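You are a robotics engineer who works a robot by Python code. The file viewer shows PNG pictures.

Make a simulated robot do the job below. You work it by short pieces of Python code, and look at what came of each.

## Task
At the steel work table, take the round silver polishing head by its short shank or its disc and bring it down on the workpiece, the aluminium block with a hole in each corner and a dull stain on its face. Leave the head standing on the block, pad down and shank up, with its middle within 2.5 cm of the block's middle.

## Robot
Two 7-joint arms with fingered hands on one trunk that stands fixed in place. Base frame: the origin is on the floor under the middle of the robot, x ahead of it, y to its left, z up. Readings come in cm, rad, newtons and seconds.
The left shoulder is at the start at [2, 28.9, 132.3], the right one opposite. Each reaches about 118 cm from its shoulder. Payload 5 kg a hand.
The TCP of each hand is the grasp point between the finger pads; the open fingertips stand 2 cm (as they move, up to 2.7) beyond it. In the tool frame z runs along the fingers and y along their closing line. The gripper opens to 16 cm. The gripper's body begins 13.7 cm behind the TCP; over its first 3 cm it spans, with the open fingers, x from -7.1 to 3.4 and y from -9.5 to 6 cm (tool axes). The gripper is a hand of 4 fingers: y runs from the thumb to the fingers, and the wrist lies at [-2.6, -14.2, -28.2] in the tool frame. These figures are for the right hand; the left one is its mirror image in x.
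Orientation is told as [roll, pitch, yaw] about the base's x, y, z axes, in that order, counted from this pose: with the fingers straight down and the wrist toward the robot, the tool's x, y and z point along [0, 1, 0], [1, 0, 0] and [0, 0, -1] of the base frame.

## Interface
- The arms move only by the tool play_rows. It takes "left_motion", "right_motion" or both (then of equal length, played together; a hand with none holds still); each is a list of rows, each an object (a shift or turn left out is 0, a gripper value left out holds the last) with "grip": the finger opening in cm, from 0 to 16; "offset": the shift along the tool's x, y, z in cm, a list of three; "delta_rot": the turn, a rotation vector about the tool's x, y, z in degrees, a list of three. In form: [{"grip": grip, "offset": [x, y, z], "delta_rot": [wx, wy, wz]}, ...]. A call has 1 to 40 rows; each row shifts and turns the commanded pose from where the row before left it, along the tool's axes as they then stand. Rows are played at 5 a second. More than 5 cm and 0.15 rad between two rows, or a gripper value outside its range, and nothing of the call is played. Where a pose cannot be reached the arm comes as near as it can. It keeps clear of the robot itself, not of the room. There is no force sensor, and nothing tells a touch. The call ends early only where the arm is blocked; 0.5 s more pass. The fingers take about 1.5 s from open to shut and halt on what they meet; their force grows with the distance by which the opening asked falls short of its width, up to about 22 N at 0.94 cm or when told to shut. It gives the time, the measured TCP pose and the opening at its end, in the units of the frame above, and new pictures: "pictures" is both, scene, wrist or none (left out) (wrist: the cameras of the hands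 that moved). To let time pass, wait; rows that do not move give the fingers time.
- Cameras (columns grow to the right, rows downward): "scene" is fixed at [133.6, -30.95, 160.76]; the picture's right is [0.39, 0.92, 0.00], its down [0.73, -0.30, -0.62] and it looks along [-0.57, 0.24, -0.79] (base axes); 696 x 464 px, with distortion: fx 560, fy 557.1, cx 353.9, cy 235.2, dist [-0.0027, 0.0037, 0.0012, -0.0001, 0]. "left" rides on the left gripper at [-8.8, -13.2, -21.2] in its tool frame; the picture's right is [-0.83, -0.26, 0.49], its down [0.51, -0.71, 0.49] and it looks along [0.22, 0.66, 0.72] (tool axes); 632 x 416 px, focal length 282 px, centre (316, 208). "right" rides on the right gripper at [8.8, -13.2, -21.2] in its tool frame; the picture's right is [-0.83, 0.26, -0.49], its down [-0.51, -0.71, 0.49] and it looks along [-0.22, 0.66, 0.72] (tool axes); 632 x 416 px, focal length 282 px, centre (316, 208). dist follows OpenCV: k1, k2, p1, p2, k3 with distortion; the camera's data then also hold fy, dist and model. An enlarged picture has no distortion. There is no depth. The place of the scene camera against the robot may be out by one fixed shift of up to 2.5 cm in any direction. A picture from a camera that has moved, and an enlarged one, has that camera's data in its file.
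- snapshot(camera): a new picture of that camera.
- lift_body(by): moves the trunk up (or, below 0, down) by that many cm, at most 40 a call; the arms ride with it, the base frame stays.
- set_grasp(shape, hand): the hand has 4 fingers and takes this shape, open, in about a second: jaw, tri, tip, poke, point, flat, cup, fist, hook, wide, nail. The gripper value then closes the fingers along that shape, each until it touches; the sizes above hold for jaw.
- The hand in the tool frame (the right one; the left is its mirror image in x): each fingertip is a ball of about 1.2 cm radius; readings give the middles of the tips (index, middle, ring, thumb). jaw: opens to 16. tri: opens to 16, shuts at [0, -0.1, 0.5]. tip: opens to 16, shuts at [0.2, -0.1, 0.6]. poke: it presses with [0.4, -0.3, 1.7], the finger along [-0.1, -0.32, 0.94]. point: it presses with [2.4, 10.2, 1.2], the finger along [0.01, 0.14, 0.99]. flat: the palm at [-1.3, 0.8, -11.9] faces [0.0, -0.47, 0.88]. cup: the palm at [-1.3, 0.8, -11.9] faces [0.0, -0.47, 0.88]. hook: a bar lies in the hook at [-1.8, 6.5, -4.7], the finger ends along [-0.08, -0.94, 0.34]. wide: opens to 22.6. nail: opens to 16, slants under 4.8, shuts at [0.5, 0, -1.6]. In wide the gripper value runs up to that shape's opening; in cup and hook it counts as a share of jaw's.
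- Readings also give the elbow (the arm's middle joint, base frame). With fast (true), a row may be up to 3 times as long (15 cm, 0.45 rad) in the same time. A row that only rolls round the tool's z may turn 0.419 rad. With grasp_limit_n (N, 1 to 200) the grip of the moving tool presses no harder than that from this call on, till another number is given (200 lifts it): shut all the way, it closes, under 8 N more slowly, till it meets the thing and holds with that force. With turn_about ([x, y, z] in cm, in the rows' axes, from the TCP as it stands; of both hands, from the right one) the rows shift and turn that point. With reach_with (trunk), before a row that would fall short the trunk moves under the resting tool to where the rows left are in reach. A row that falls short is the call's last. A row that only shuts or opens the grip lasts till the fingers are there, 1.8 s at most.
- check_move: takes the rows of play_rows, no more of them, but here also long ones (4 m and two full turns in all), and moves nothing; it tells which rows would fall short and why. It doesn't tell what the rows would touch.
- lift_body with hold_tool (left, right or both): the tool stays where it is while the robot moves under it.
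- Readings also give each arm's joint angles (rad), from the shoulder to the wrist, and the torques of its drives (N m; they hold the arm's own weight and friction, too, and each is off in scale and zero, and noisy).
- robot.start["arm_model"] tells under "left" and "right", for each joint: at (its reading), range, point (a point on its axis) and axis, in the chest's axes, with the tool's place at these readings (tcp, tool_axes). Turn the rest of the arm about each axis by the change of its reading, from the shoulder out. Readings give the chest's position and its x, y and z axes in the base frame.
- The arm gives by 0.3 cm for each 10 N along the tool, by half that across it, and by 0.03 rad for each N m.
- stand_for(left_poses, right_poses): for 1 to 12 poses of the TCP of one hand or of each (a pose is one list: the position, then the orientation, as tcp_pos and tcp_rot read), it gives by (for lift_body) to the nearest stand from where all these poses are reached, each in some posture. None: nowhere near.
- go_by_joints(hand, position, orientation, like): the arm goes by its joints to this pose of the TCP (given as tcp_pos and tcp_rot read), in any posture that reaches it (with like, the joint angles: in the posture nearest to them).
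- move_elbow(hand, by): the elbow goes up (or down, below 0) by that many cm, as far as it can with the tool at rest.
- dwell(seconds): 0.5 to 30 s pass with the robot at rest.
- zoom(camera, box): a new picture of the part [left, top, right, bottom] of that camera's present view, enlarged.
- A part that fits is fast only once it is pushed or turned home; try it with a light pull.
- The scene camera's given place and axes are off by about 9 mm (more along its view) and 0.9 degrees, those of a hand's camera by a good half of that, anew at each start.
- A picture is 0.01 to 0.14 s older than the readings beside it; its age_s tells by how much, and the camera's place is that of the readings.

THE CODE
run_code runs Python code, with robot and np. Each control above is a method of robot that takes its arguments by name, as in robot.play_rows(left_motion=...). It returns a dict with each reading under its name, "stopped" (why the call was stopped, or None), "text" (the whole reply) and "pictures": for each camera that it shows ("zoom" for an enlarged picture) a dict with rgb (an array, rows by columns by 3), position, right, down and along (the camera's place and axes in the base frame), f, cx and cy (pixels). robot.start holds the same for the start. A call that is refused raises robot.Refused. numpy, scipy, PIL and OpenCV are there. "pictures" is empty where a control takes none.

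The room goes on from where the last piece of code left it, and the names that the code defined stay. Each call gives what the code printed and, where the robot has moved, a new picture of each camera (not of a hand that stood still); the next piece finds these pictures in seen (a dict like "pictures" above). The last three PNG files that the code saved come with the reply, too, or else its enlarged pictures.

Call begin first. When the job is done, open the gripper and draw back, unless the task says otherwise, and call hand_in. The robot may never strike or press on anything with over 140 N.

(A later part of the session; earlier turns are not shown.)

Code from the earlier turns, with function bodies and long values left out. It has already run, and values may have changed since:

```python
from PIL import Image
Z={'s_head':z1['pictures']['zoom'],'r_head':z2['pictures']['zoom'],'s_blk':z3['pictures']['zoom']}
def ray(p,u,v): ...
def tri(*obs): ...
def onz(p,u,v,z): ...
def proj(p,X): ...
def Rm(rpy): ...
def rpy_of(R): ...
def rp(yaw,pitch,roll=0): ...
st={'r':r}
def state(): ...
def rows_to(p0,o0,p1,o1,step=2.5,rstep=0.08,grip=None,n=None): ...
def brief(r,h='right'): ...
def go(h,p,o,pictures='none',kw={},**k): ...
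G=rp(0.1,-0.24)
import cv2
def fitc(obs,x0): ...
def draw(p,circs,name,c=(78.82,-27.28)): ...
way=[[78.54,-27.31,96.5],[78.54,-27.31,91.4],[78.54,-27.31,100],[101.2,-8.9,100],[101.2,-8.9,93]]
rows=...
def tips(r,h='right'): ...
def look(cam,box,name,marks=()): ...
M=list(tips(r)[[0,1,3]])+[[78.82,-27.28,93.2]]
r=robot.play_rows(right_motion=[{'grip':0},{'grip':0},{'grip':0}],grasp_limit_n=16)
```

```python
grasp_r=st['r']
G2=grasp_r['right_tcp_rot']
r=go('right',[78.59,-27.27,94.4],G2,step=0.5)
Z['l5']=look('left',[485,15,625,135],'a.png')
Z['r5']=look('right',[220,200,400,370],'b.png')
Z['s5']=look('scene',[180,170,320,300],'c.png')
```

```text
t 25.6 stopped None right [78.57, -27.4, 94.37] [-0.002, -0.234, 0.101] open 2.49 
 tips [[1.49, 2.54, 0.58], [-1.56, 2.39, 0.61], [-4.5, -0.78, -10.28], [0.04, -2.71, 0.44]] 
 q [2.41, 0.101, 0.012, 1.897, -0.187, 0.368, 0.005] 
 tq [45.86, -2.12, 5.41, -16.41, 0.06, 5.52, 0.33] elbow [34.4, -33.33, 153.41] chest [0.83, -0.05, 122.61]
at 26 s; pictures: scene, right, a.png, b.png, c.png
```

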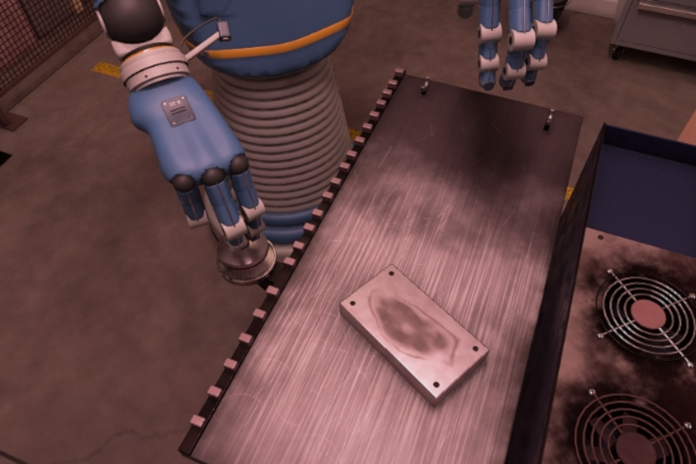

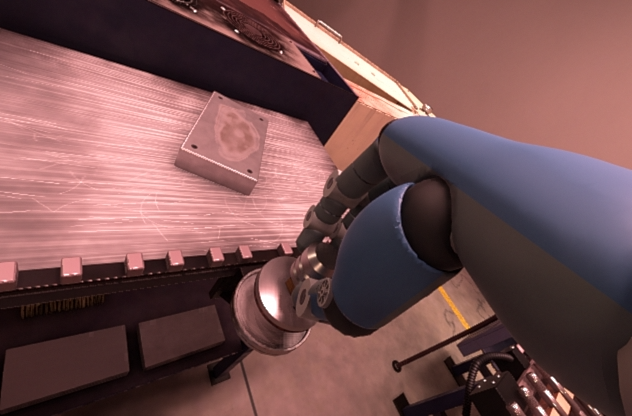

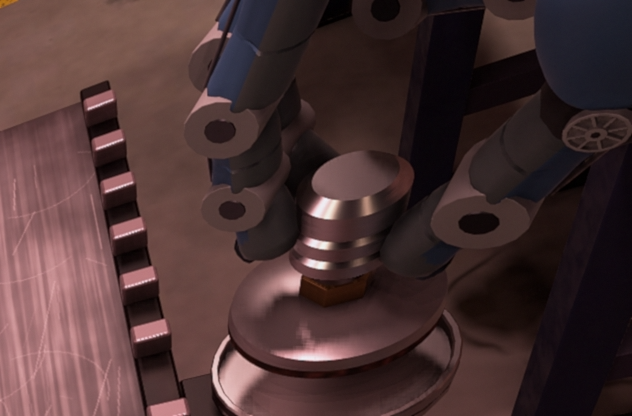

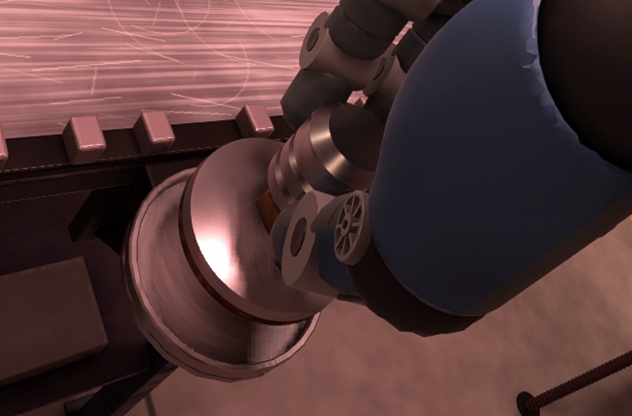

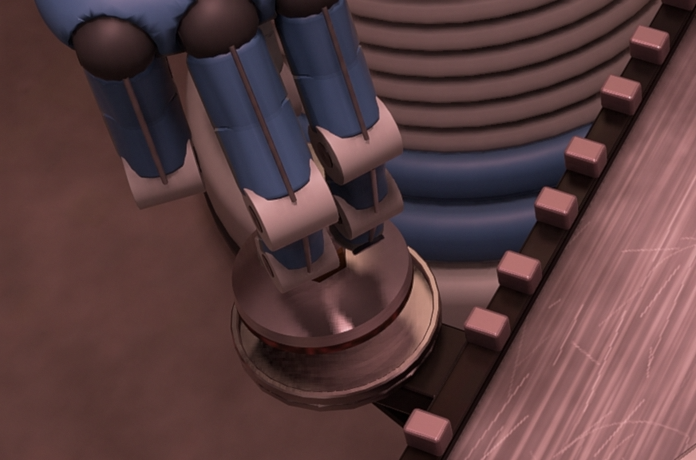

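```python
Z['r_blk2']=look('right',[160,85,300,200],'a.png')
r=go('right',[78.59,-27.27,99.5],G2,step=1.0)
Z['l_blk2']=look('left',[325,100,445,190],'b.png')
def holes(p,guess):
    g=cv2.cvtColor(p['rgb'],cv2.COLOR_RGB2GRAY).astype(float);out=[]
    for X in guess:
        u,v=proj(p,X).astype(int);w=22
        sub=g[max(0,v-w):v+w,max(0,u-w):u+w];sm=cv2.GaussianBlur(sub,(0,0),2)
        j,i=np.unravel_index(sm.argmin(),sm.shape)
        m=(sub<(sm.min()+np.median(sub))/2).astype(np.uint8)
        n,lab=cv2.connectedComponents(m);yy,xx=np.nonzero(lab==lab[j,i])
        out.append((xx.mean()+max(0,u-w)+.5,yy.mean()+max(0,v-w)+.5))
    return out
H=[[91.96,-7.83,87.3],[94.58,-15.42,87.3],[108.45,-2.31,87.3],[111.11,-9.94,87.3]]
hh={k:holes(Z[k],H) for k in ('r_blk','l_blk','r_blk2','l_blk2')}
for k in hh: print(k,np.round(hh[k],1).tolist())
for c in [('r_blk2','l_blk2'),('r_blk2','l_blk'),('r_blk','l_blk2'),('r_blk','r_blk2'),tuple(hh)]:
    P=[tri(*[(Z[k],*hh[k][i]) for k in c]) for i in range(4)]
    print(c,np.mean([p[0] for p in P],0).round(2),[p[0][2] for p in P],P[0][1])
```

```text
t 27.3 stopped None right [78.56, -27.3, 99.62] [-0.004, -0.23, 0.102] open 2.55 
 tips [[1.49, 2.54, 0.58], [-1.65, 2.36, 0.49], [-4.5, -0.78, -10.28], [0.04, -2.71, 0.44]] 
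 q [2.501, 0.106, 0.017, 1.899, -0.19, 0.278, 0.009] 
 tq [44.53, -1.72, 5.94, -17.52, -0.05, 5.45, 0.19] elbow [31.43, -33.73, 156.26] chest [0.82, -0.05, 122.61]
r_blk [[212.2, 250.3], [373.2, 317.2], [278.0, 47.3], [407.1, 135.7]]
l_blk [[384.1, 309.3], [520.9, 169.5], [88.8, 174.1], [198.8, 62.1]]
r_blk2 [[187.2, 223.2], [388.0, 312.6], [295.6, 35.0], [430.3, 125.6]]
l_blk2 [[403.6, 282.7], [486.1, 139.5], [105.4, 230.7], [181.7, 112.1]]
('r_blk2', 'l_blk2') [101.16  -8.64  87.62] [np.float64(87.55), np.float64(87.59), np.float64(87.93), np.float64(87.4)] [0.12, 0.12]
('r_blk2', 'l_blk') [101.03  -8.75  87.87] [np.float64(87.79), np.float64(87.84), np.float64(88.24), np.float64(87.6)] [0.01, 0.01]
('r_blk', 'l_blk2') [101.54  -8.79  87.32] [np.float64(87.18), np.float64(87.22), np.float64(87.99), np.float64(86.91)] [0.15, 0.15]
('r_blk', 'r_blk2') [101.36  -9.01  87.96] [np.float64(91.45), np.float64(85.5), np.float64(87.11), np.float64(87.8)] [0.05, 0.05]
('r_blk', 'l_blk', 'r_blk2', 'l_blk2') [101.28  -8.77  87.6 ] [np.float64(87.49), np.float64(87.52), np.float64(88.12), np.float64(87.27)] [0.19, 0.08, 0.16, 0.21]
at 27 s; pictures: scene, right, a.png, b.png
```

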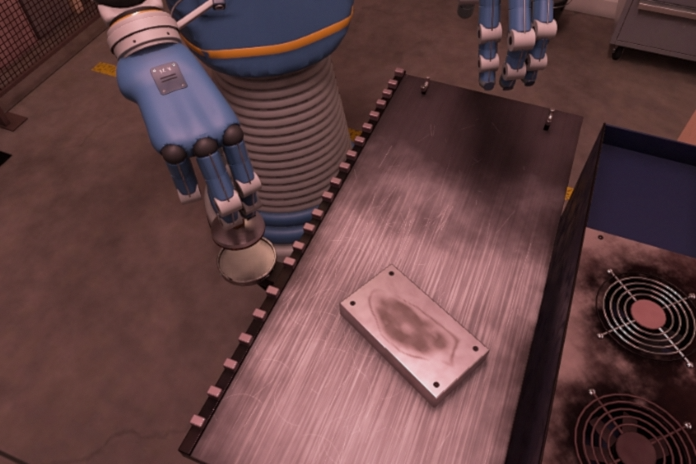

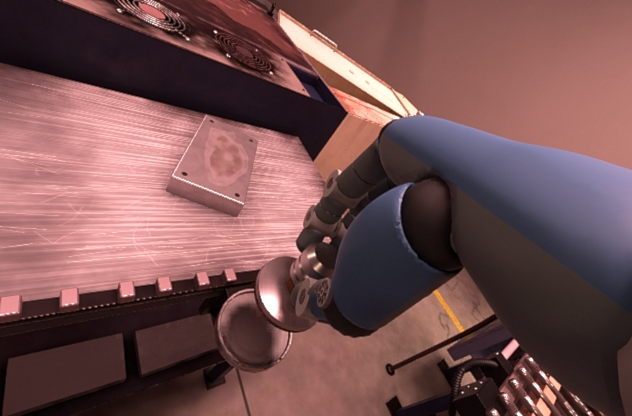

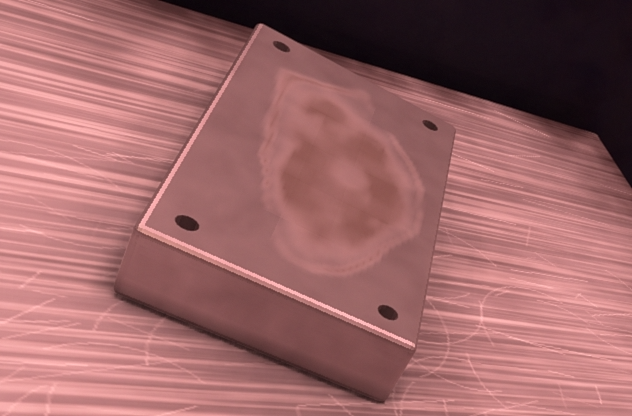

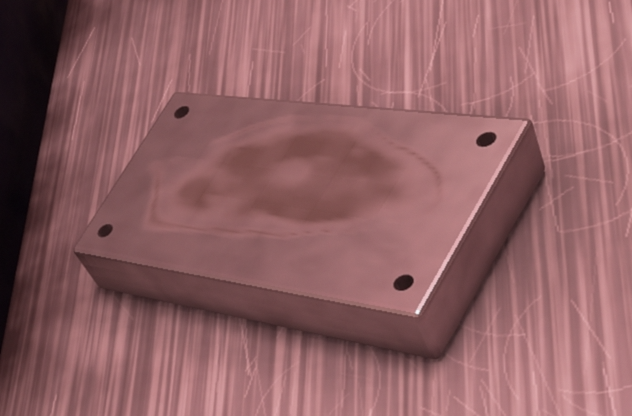

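```python
r=go('right',[101.05,-8.8,99.6],G2,step=1.3)
Z['l6']=look('left',[325,50,465,190],'a.png',[[101.3,-8.75,87.5]])
Z['r6']=look('right',[170,190,400,400],'b.png',[[101.3,-8.75,87.5]])
Z['s6']=look('scene',[320,230,510,410],'c.png')
```

```text
t 32.8 stopped None right [101.28, -8.55, 99.56] [-0.004, -0.232, 0.102] open 2.57 
 tips [[1.59, 2.45, 0.6], [-1.65, 2.36, 0.49], [-4.5, -0.78, -10.28], [0.11, -2.68, 0.47]] 
 q [2.061, -0.225, -0.009, 0.949, -0.019, -0.222, 0.162] 
 tq [60.88, 7.67, -0.84, -23.3, -0.18, 5.55, 0.19] elbow [42.01, -18.68, 140.03] chest [1.22, 0.04, 122.51]
at 33 s; pictures: scene, right, a.png, b.png, c.png
```

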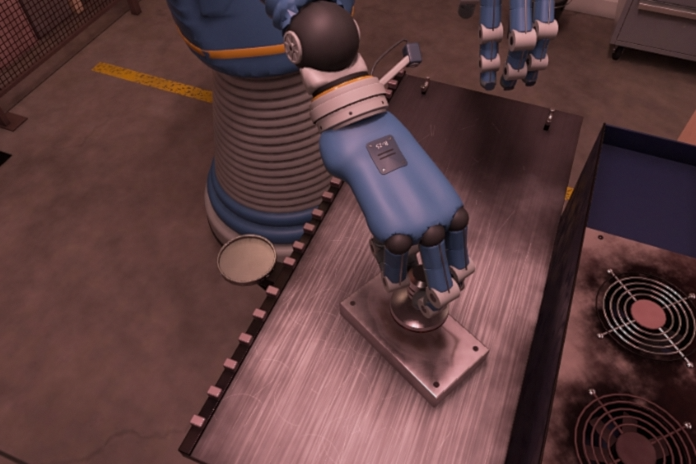

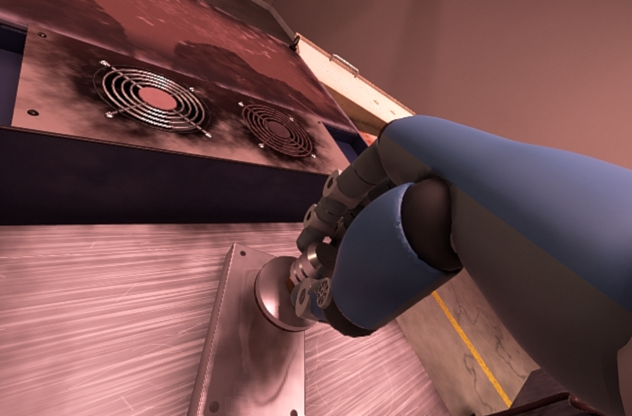

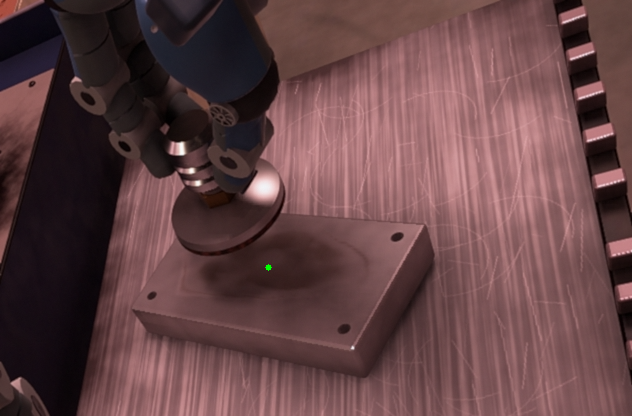

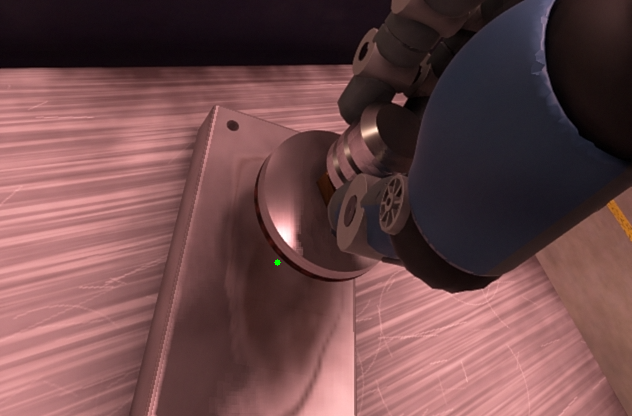

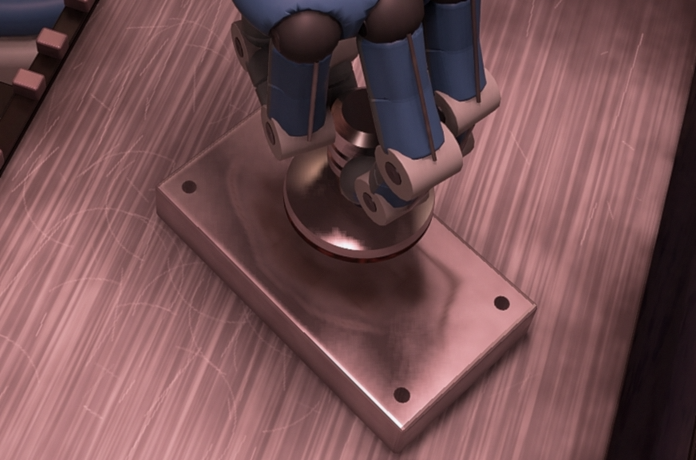

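```python
r=go('right',[101.05,-8.8,95.0],G2,step=0.8)
Z['l7']=look('left',[335,95,441,180],'a.png')
Z['r7']=look('right',[170,190,400,400],'b.png')
Z['s7']=look('scene',[350,260,470,370],'c.png')
tp=np.array(r['right_tcp_pos'])
c=tp[:2]+[0.23,0]
draw(Z['l7'],[(tp[2]-4.8,3.9,(0,255,0)),(tp[2]-5.9,3.8,(255,255,0)),(87.5,3.8,(0,255,255))],'a.png',c)
draw(Z['r7'],[(tp[2]-4.8,3.9,(0,255,0)),(tp[2]-5.9,3.8,(255,255,0)),(87.5,3.8,(0,255,255))],'b.png',c)
```

```text
t 34.6 stopped None right [101.09, -8.96, 94.95] [-0.003, -0.232, 0.102] open 2.52 
 tips [[1.59, 2.45, 0.6], [-1.49, 2.47, 0.53], [-4.5, -0.78, -10.28], [-0.04, -2.55, 0.47]] 
 q [2.009, -0.229, -0.024, 0.967, -0.019, -0.152, 0.168] 
 tq [60.82, 5.56, -0.96, -23.08, 0.03, 5.39, 0.31] elbow [42.93, -19.18, 137.8] chest [1.21, 0.03, 122.51]
at 35 s; pictures: scene, right, c.png, a.png, b.png
```

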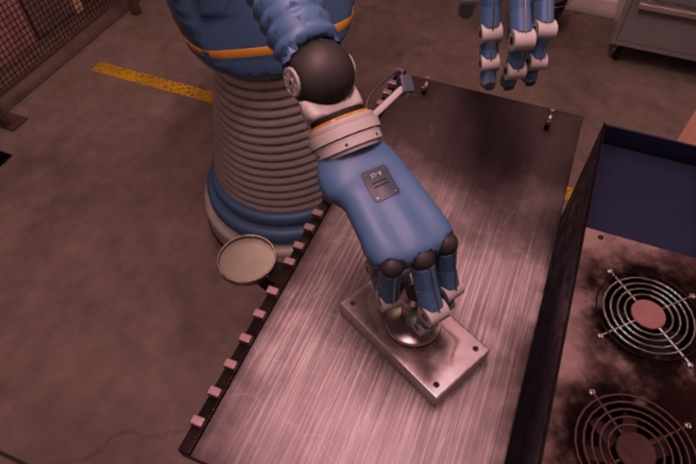

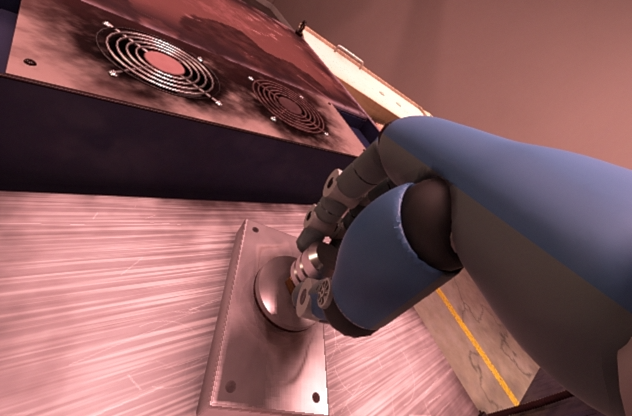

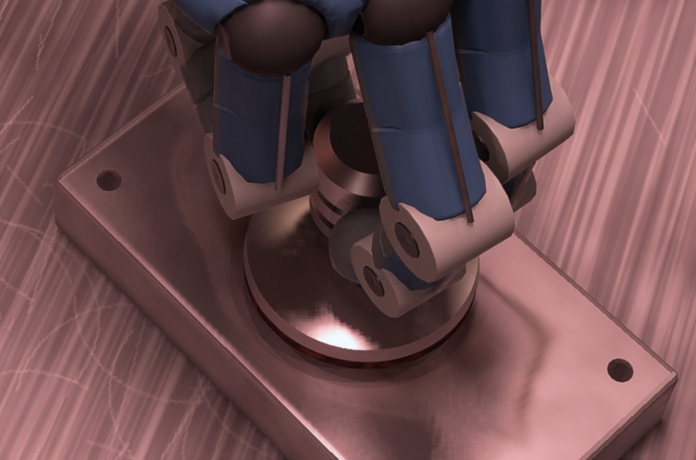

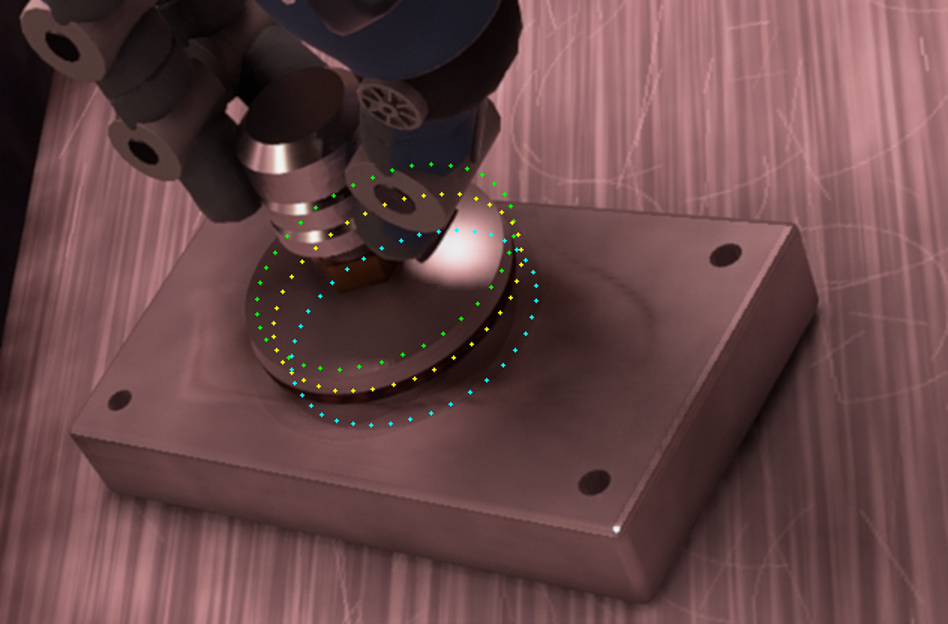

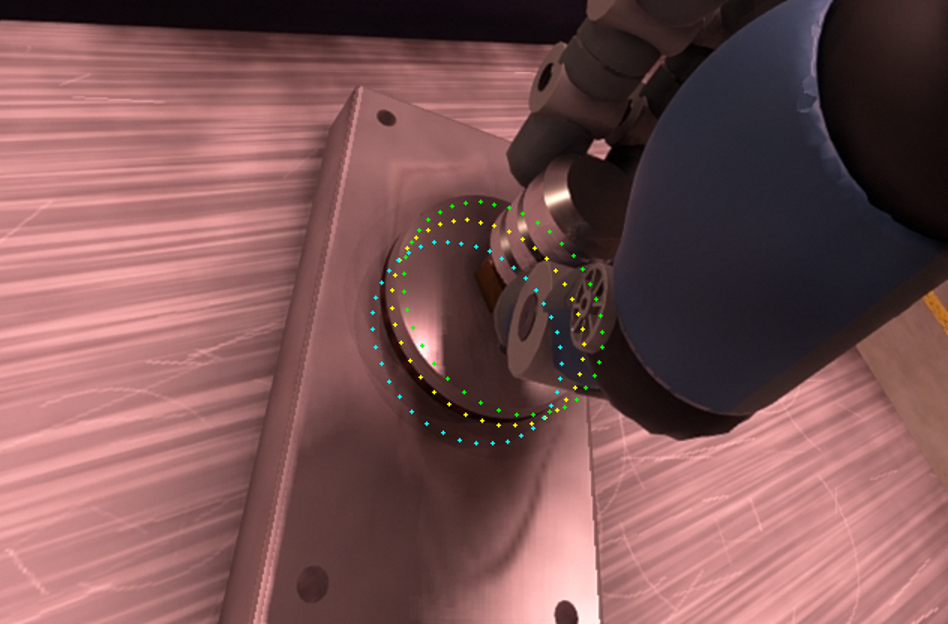

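```python
def dz(d):
    R=Rm(st['r']['right_tcp_rot'])
    r=robot.play_rows(right_motion=[{'offset':[float(x) for x in R.T@np.array([0,0,d])]},{}]);st['r']=r
    print(r['stopped'],r['right_tcp_pos'],r['right_tcp_rot'],r['right_opening'],r['right_joint torques']);return r
for d in (-0.5,-0.3,-0.3,-0.3,-0.3):
    r=dz(d)
    if r['right_joint torques'][5]<4.6: break
Z['l8']=look('left',[335,95,441,180],'a.png')
Z['r8']=look('right',[170,190,400,400],'b.png')
Z['s8']=look('scene',[350,260,470,370],'c.png')
```

```text
None [100.96, -8.9, 94.44] [-0.004, -0.232, 0.102] 2.66 [60.8, 5.71, -1.17, -23.15, 0.06, 5.37, 0.29]
None [101.09, -8.82, 94.14] [-0.004, -0.232, 0.102] 2.66 [61.06, 5.79, -0.74, -22.74, -0.01, 5.63, 0.3]
None [100.99, -8.98, 93.94] [-0.004, -0.232, 0.102] 2.66 [59.54, 5.92, -0.62, -21.48, -0.15, 5.18, 0.13]
None [101.0, -8.95, 93.85] [-0.004, -0.232, 0.102] 2.71 [55.59, 5.9, -0.17, -19.27, -0.16, 4.26, 0.08]
at 37 s; pictures: scene, right, a.png, b.png, c.png
```

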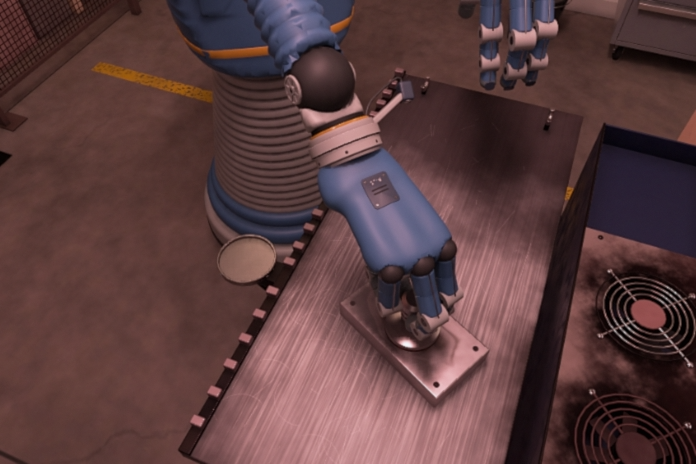

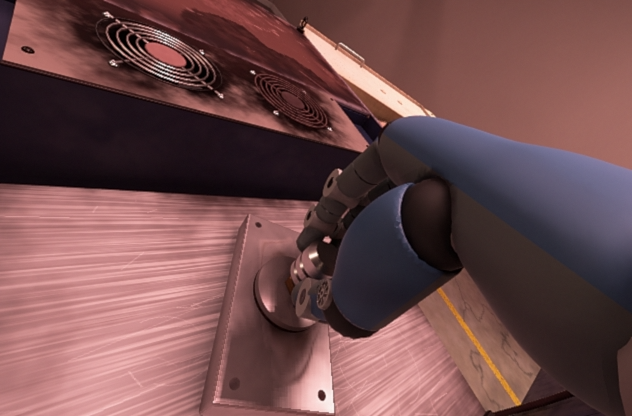

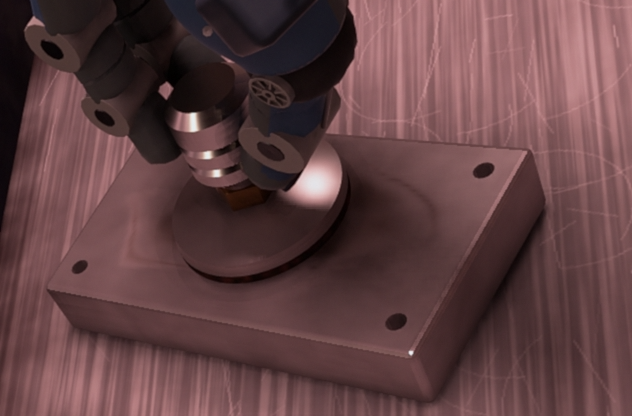

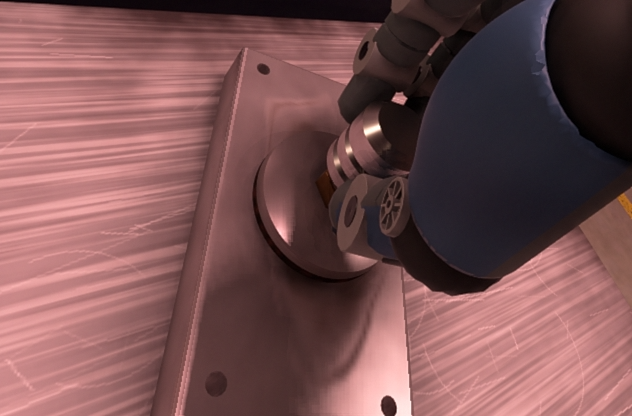

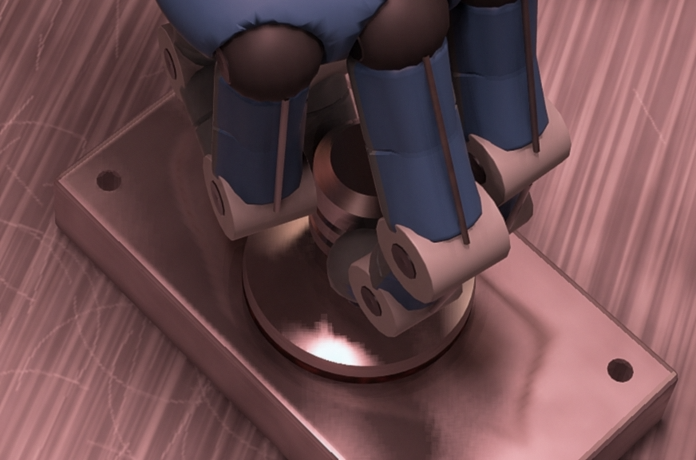

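```python
r=robot.play_rows(right_motion=[{'grip':g} for g in (2.6,3.0,3.5,4.2,5.0,6.0,7.0,8.0,8.0)]);st['r']=r;brief(r)
look('left',[335,95,441,180],'a.png')
assert r['right_opening']>7
p=np.array(r['right_tcp_pos'])
r=go('right',p+[0,0,8],r['right_tcp_rot'],step=1.0)
look('left',[335,95,441,180],'b.png')
```

```text
t 41.3 stopped None right [100.95, -9.21, 93.64] [-0.004, -0.232, 0.102] open 7.91 
 tips [[1.61, 5.13, 0.74], [-1.44, 5.18, 0.61], [-4.35, -1.1, -8.72], [0.02, -5.4, 0.36]] 
 q [1.986, -0.23, -0.03, 0.956, -0.019, -0.141, 0.169] 
 tq [57.45, 5.66, -0.7, -20.95, -0.05, 4.71, 0.22] elbow [43.24, -18.58, 136.97] chest [1.17, 0.11, 122.51]
t 43.4 stopped None right [100.88, -9.09, 101.53] [-0.003, -0.224, 0.103] open 7.91 
 tips [[1.61, 5.13, 0.74], [-1.44, 5.18, 0.61], [-4.35, -1.1, -8.72], [0.02, -5.4, 0.36]] 
 q [2.091, -0.211, 0.007, 0.956, -0.019, -0.25, 0.148] 
 tq [55.74, 6.78, 0.16, -21.27, -0.19, 4.66, 0.18] elbow [41.46, -19.2, 141.26] chest [1.15, 0.11, 122.51]
at 43 s; pictures: scene, right, a.png, b.png
```

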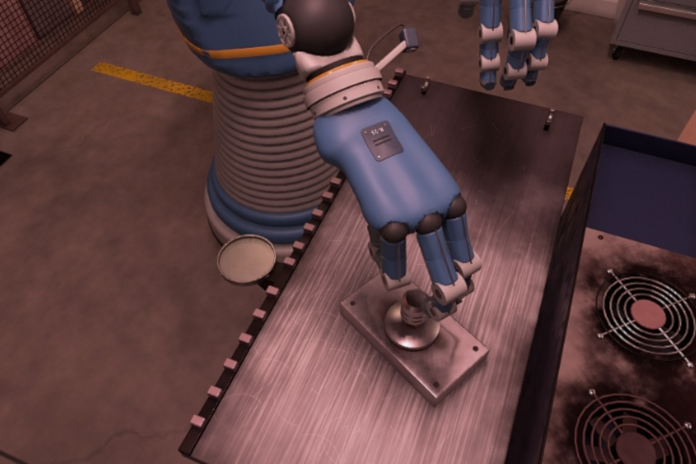

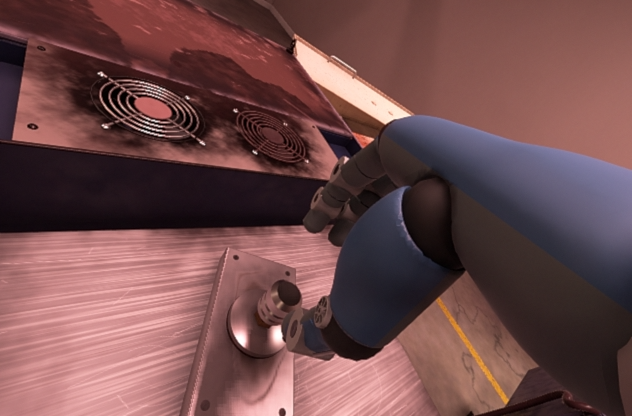

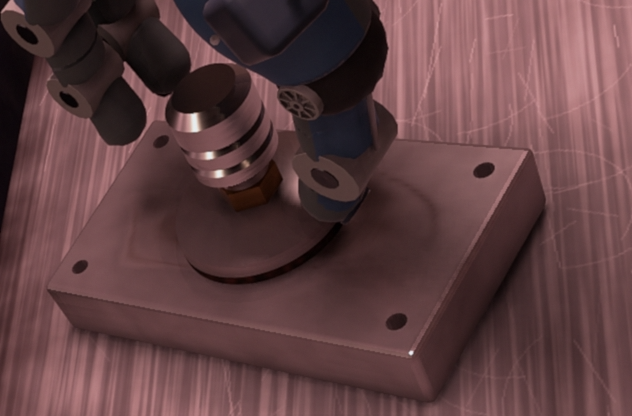

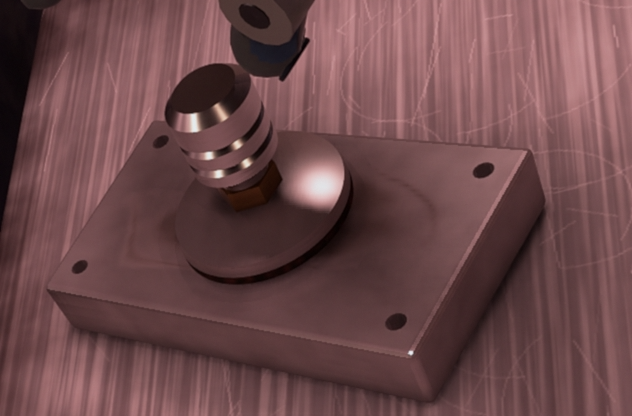

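```python
r=go('right',[98,-10,107],G,step=1.5)
r=go('right',[76,-27,110],G,step=2.5,grip=16)
r=robot.dwell(seconds=2);st['r']=r;brief(r)
Z['l9']=look('left',[335,95,441,180],'a.png')
pr=robot.snapshot(camera='right')['pictures']['right'];u,v=proj(pr,[101.3,-9,89])
Z['r9']=look('right',[int(u-65),int(v-55),int(u+65),int(v+55)],'b.png')
Z['s9']=look('scene',[320,250,510,420],'c.png')
```

```text
t 44.9 stopped None right [98.01, -9.87, 106.9] [0.002, -0.242, 0.099] open 7.91 
 tips [[1.61, 5.13, 0.74], [-1.44, 5.18, 0.61], [-4.35, -1.1, -8.72], [0.02, -5.4, 0.36]] 
 q [2.238, -0.195, 0.037, 1.121, -0.016, -0.211, 0.134] 
 tq [53.89, 7.97, -0.17, -21.69, -0.14, 4.78, 0.16] elbow [38.63, -19.97, 147.1] chest [1.12, 0.09, 122.5]
t 48.6 stopped None right [75.96, -26.86, 110.06] [0.004, -0.24, 0.099] open 15.96 
 tips [[1.45, 9.25, 0.52], [-1.45, 9.17, 0.62], [-4.35, -1.1, -8.72], [0.01, -9.25, 0.35]] 
 q [2.716, 0.124, 0.031, 1.95, -0.147, 0.119, -0.028] 
 tq [37.8, -2.12, 5.36, -17.75, -0.13, 4.78, 0.15] elbow [23.37, -34.27, 161.6] chest [0.89, -0.11, 122.5]
t 50.6 stopped None right [75.91, -26.88, 110.06] [0.004, -0.24, 0.099] open 15.96 
 tips [[1.45, 9.25, 0.52], [-1.45, 9.17, 0.62], [-4.35, -1.1, -8.72], [0.01, -9.25, 0.35]] 
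 q [2.716, 0.124, 0.031, 1.951, -0.147, 0.12, -0.028] 
 tq [37.61, -2.43, 5.87, -17.98, -0.01, 4.81, 0.17] elbow [23.37, -34.27, 161.6] chest [0.88, -0.12, 122.5]
at 51 s; pictures: scene, right, a.png, b.png, c.png
```

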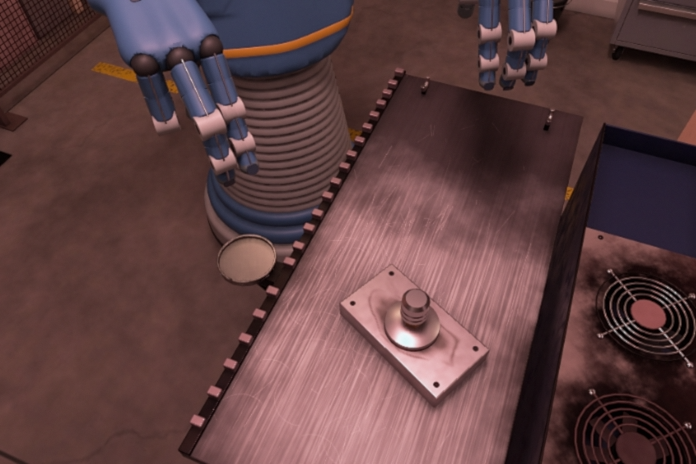

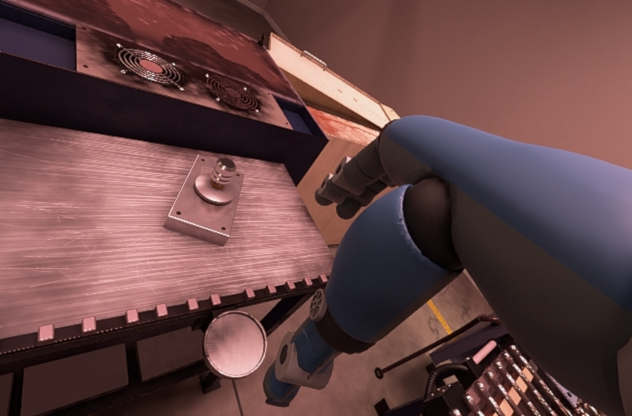

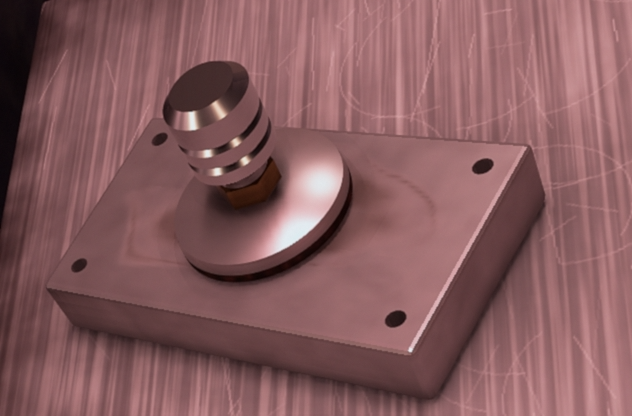

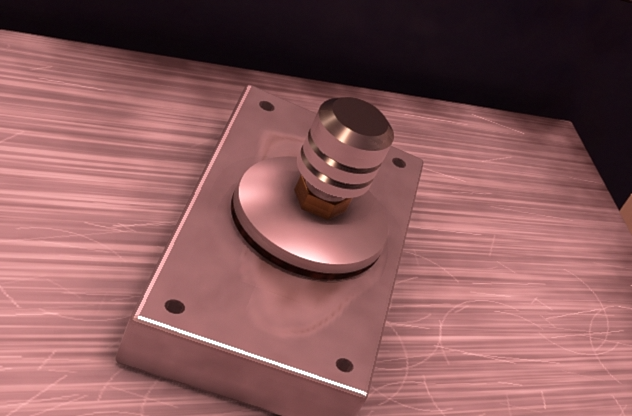

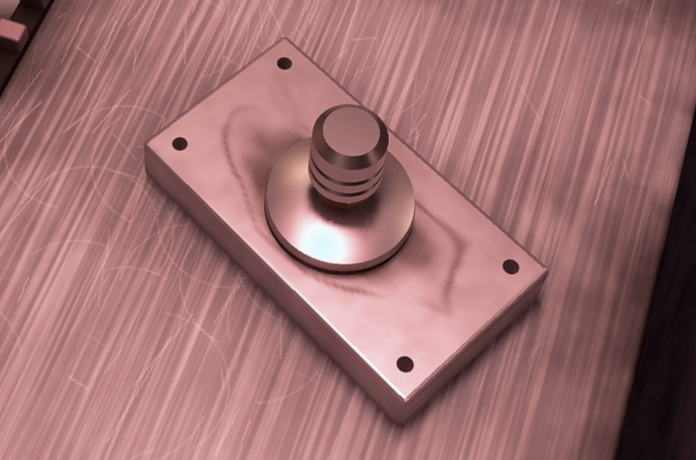

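```python
S=[(284,63),(179,144),(511,267),(405,364)];R=[(174,306),(344,365),(267,106),(399,162)];L=[(396,318),(483,166),(79,265),(160,139)]
top=[(351,130),(359,117),(200,86)];ps=[Z['s9'],Z['r9'],Z['l9']];hs=[S,R,L]
for c in [(1,2),(0,1),(0,2),(0,1,2)]:
    m=np.mean([tri(*[(ps[k],*hs[k][i]) for k in c])[0] for i in range(4)],0)
    t=tri(*[(ps[k],*top[k]) for k in c])[0]
    print(c,'block',m.round(2),'shank top',t,'offset',np.linalg.norm((t-m)[:2]).round(2))
```

```text
(1, 2) block [101.61  -8.55  87.14] shank top [101.85  -8.72  95.05] offset 0.29
(0, 1) block [100.3   -8.38  88.78] shank top [100.38  -8.55  96.44] offset 0.19
(0, 2) block [100.06  -7.78  88.48] shank top [100.18  -7.93  96.31] offset 0.19
(0, 1, 2) block [100.27  -8.2   88.47] shank top [100.4   -8.36  96.23] offset 0.21
at 51 s; pictures: none, as the robot has not moved
```

Request:
hand_in()

```text
Handed in.
```

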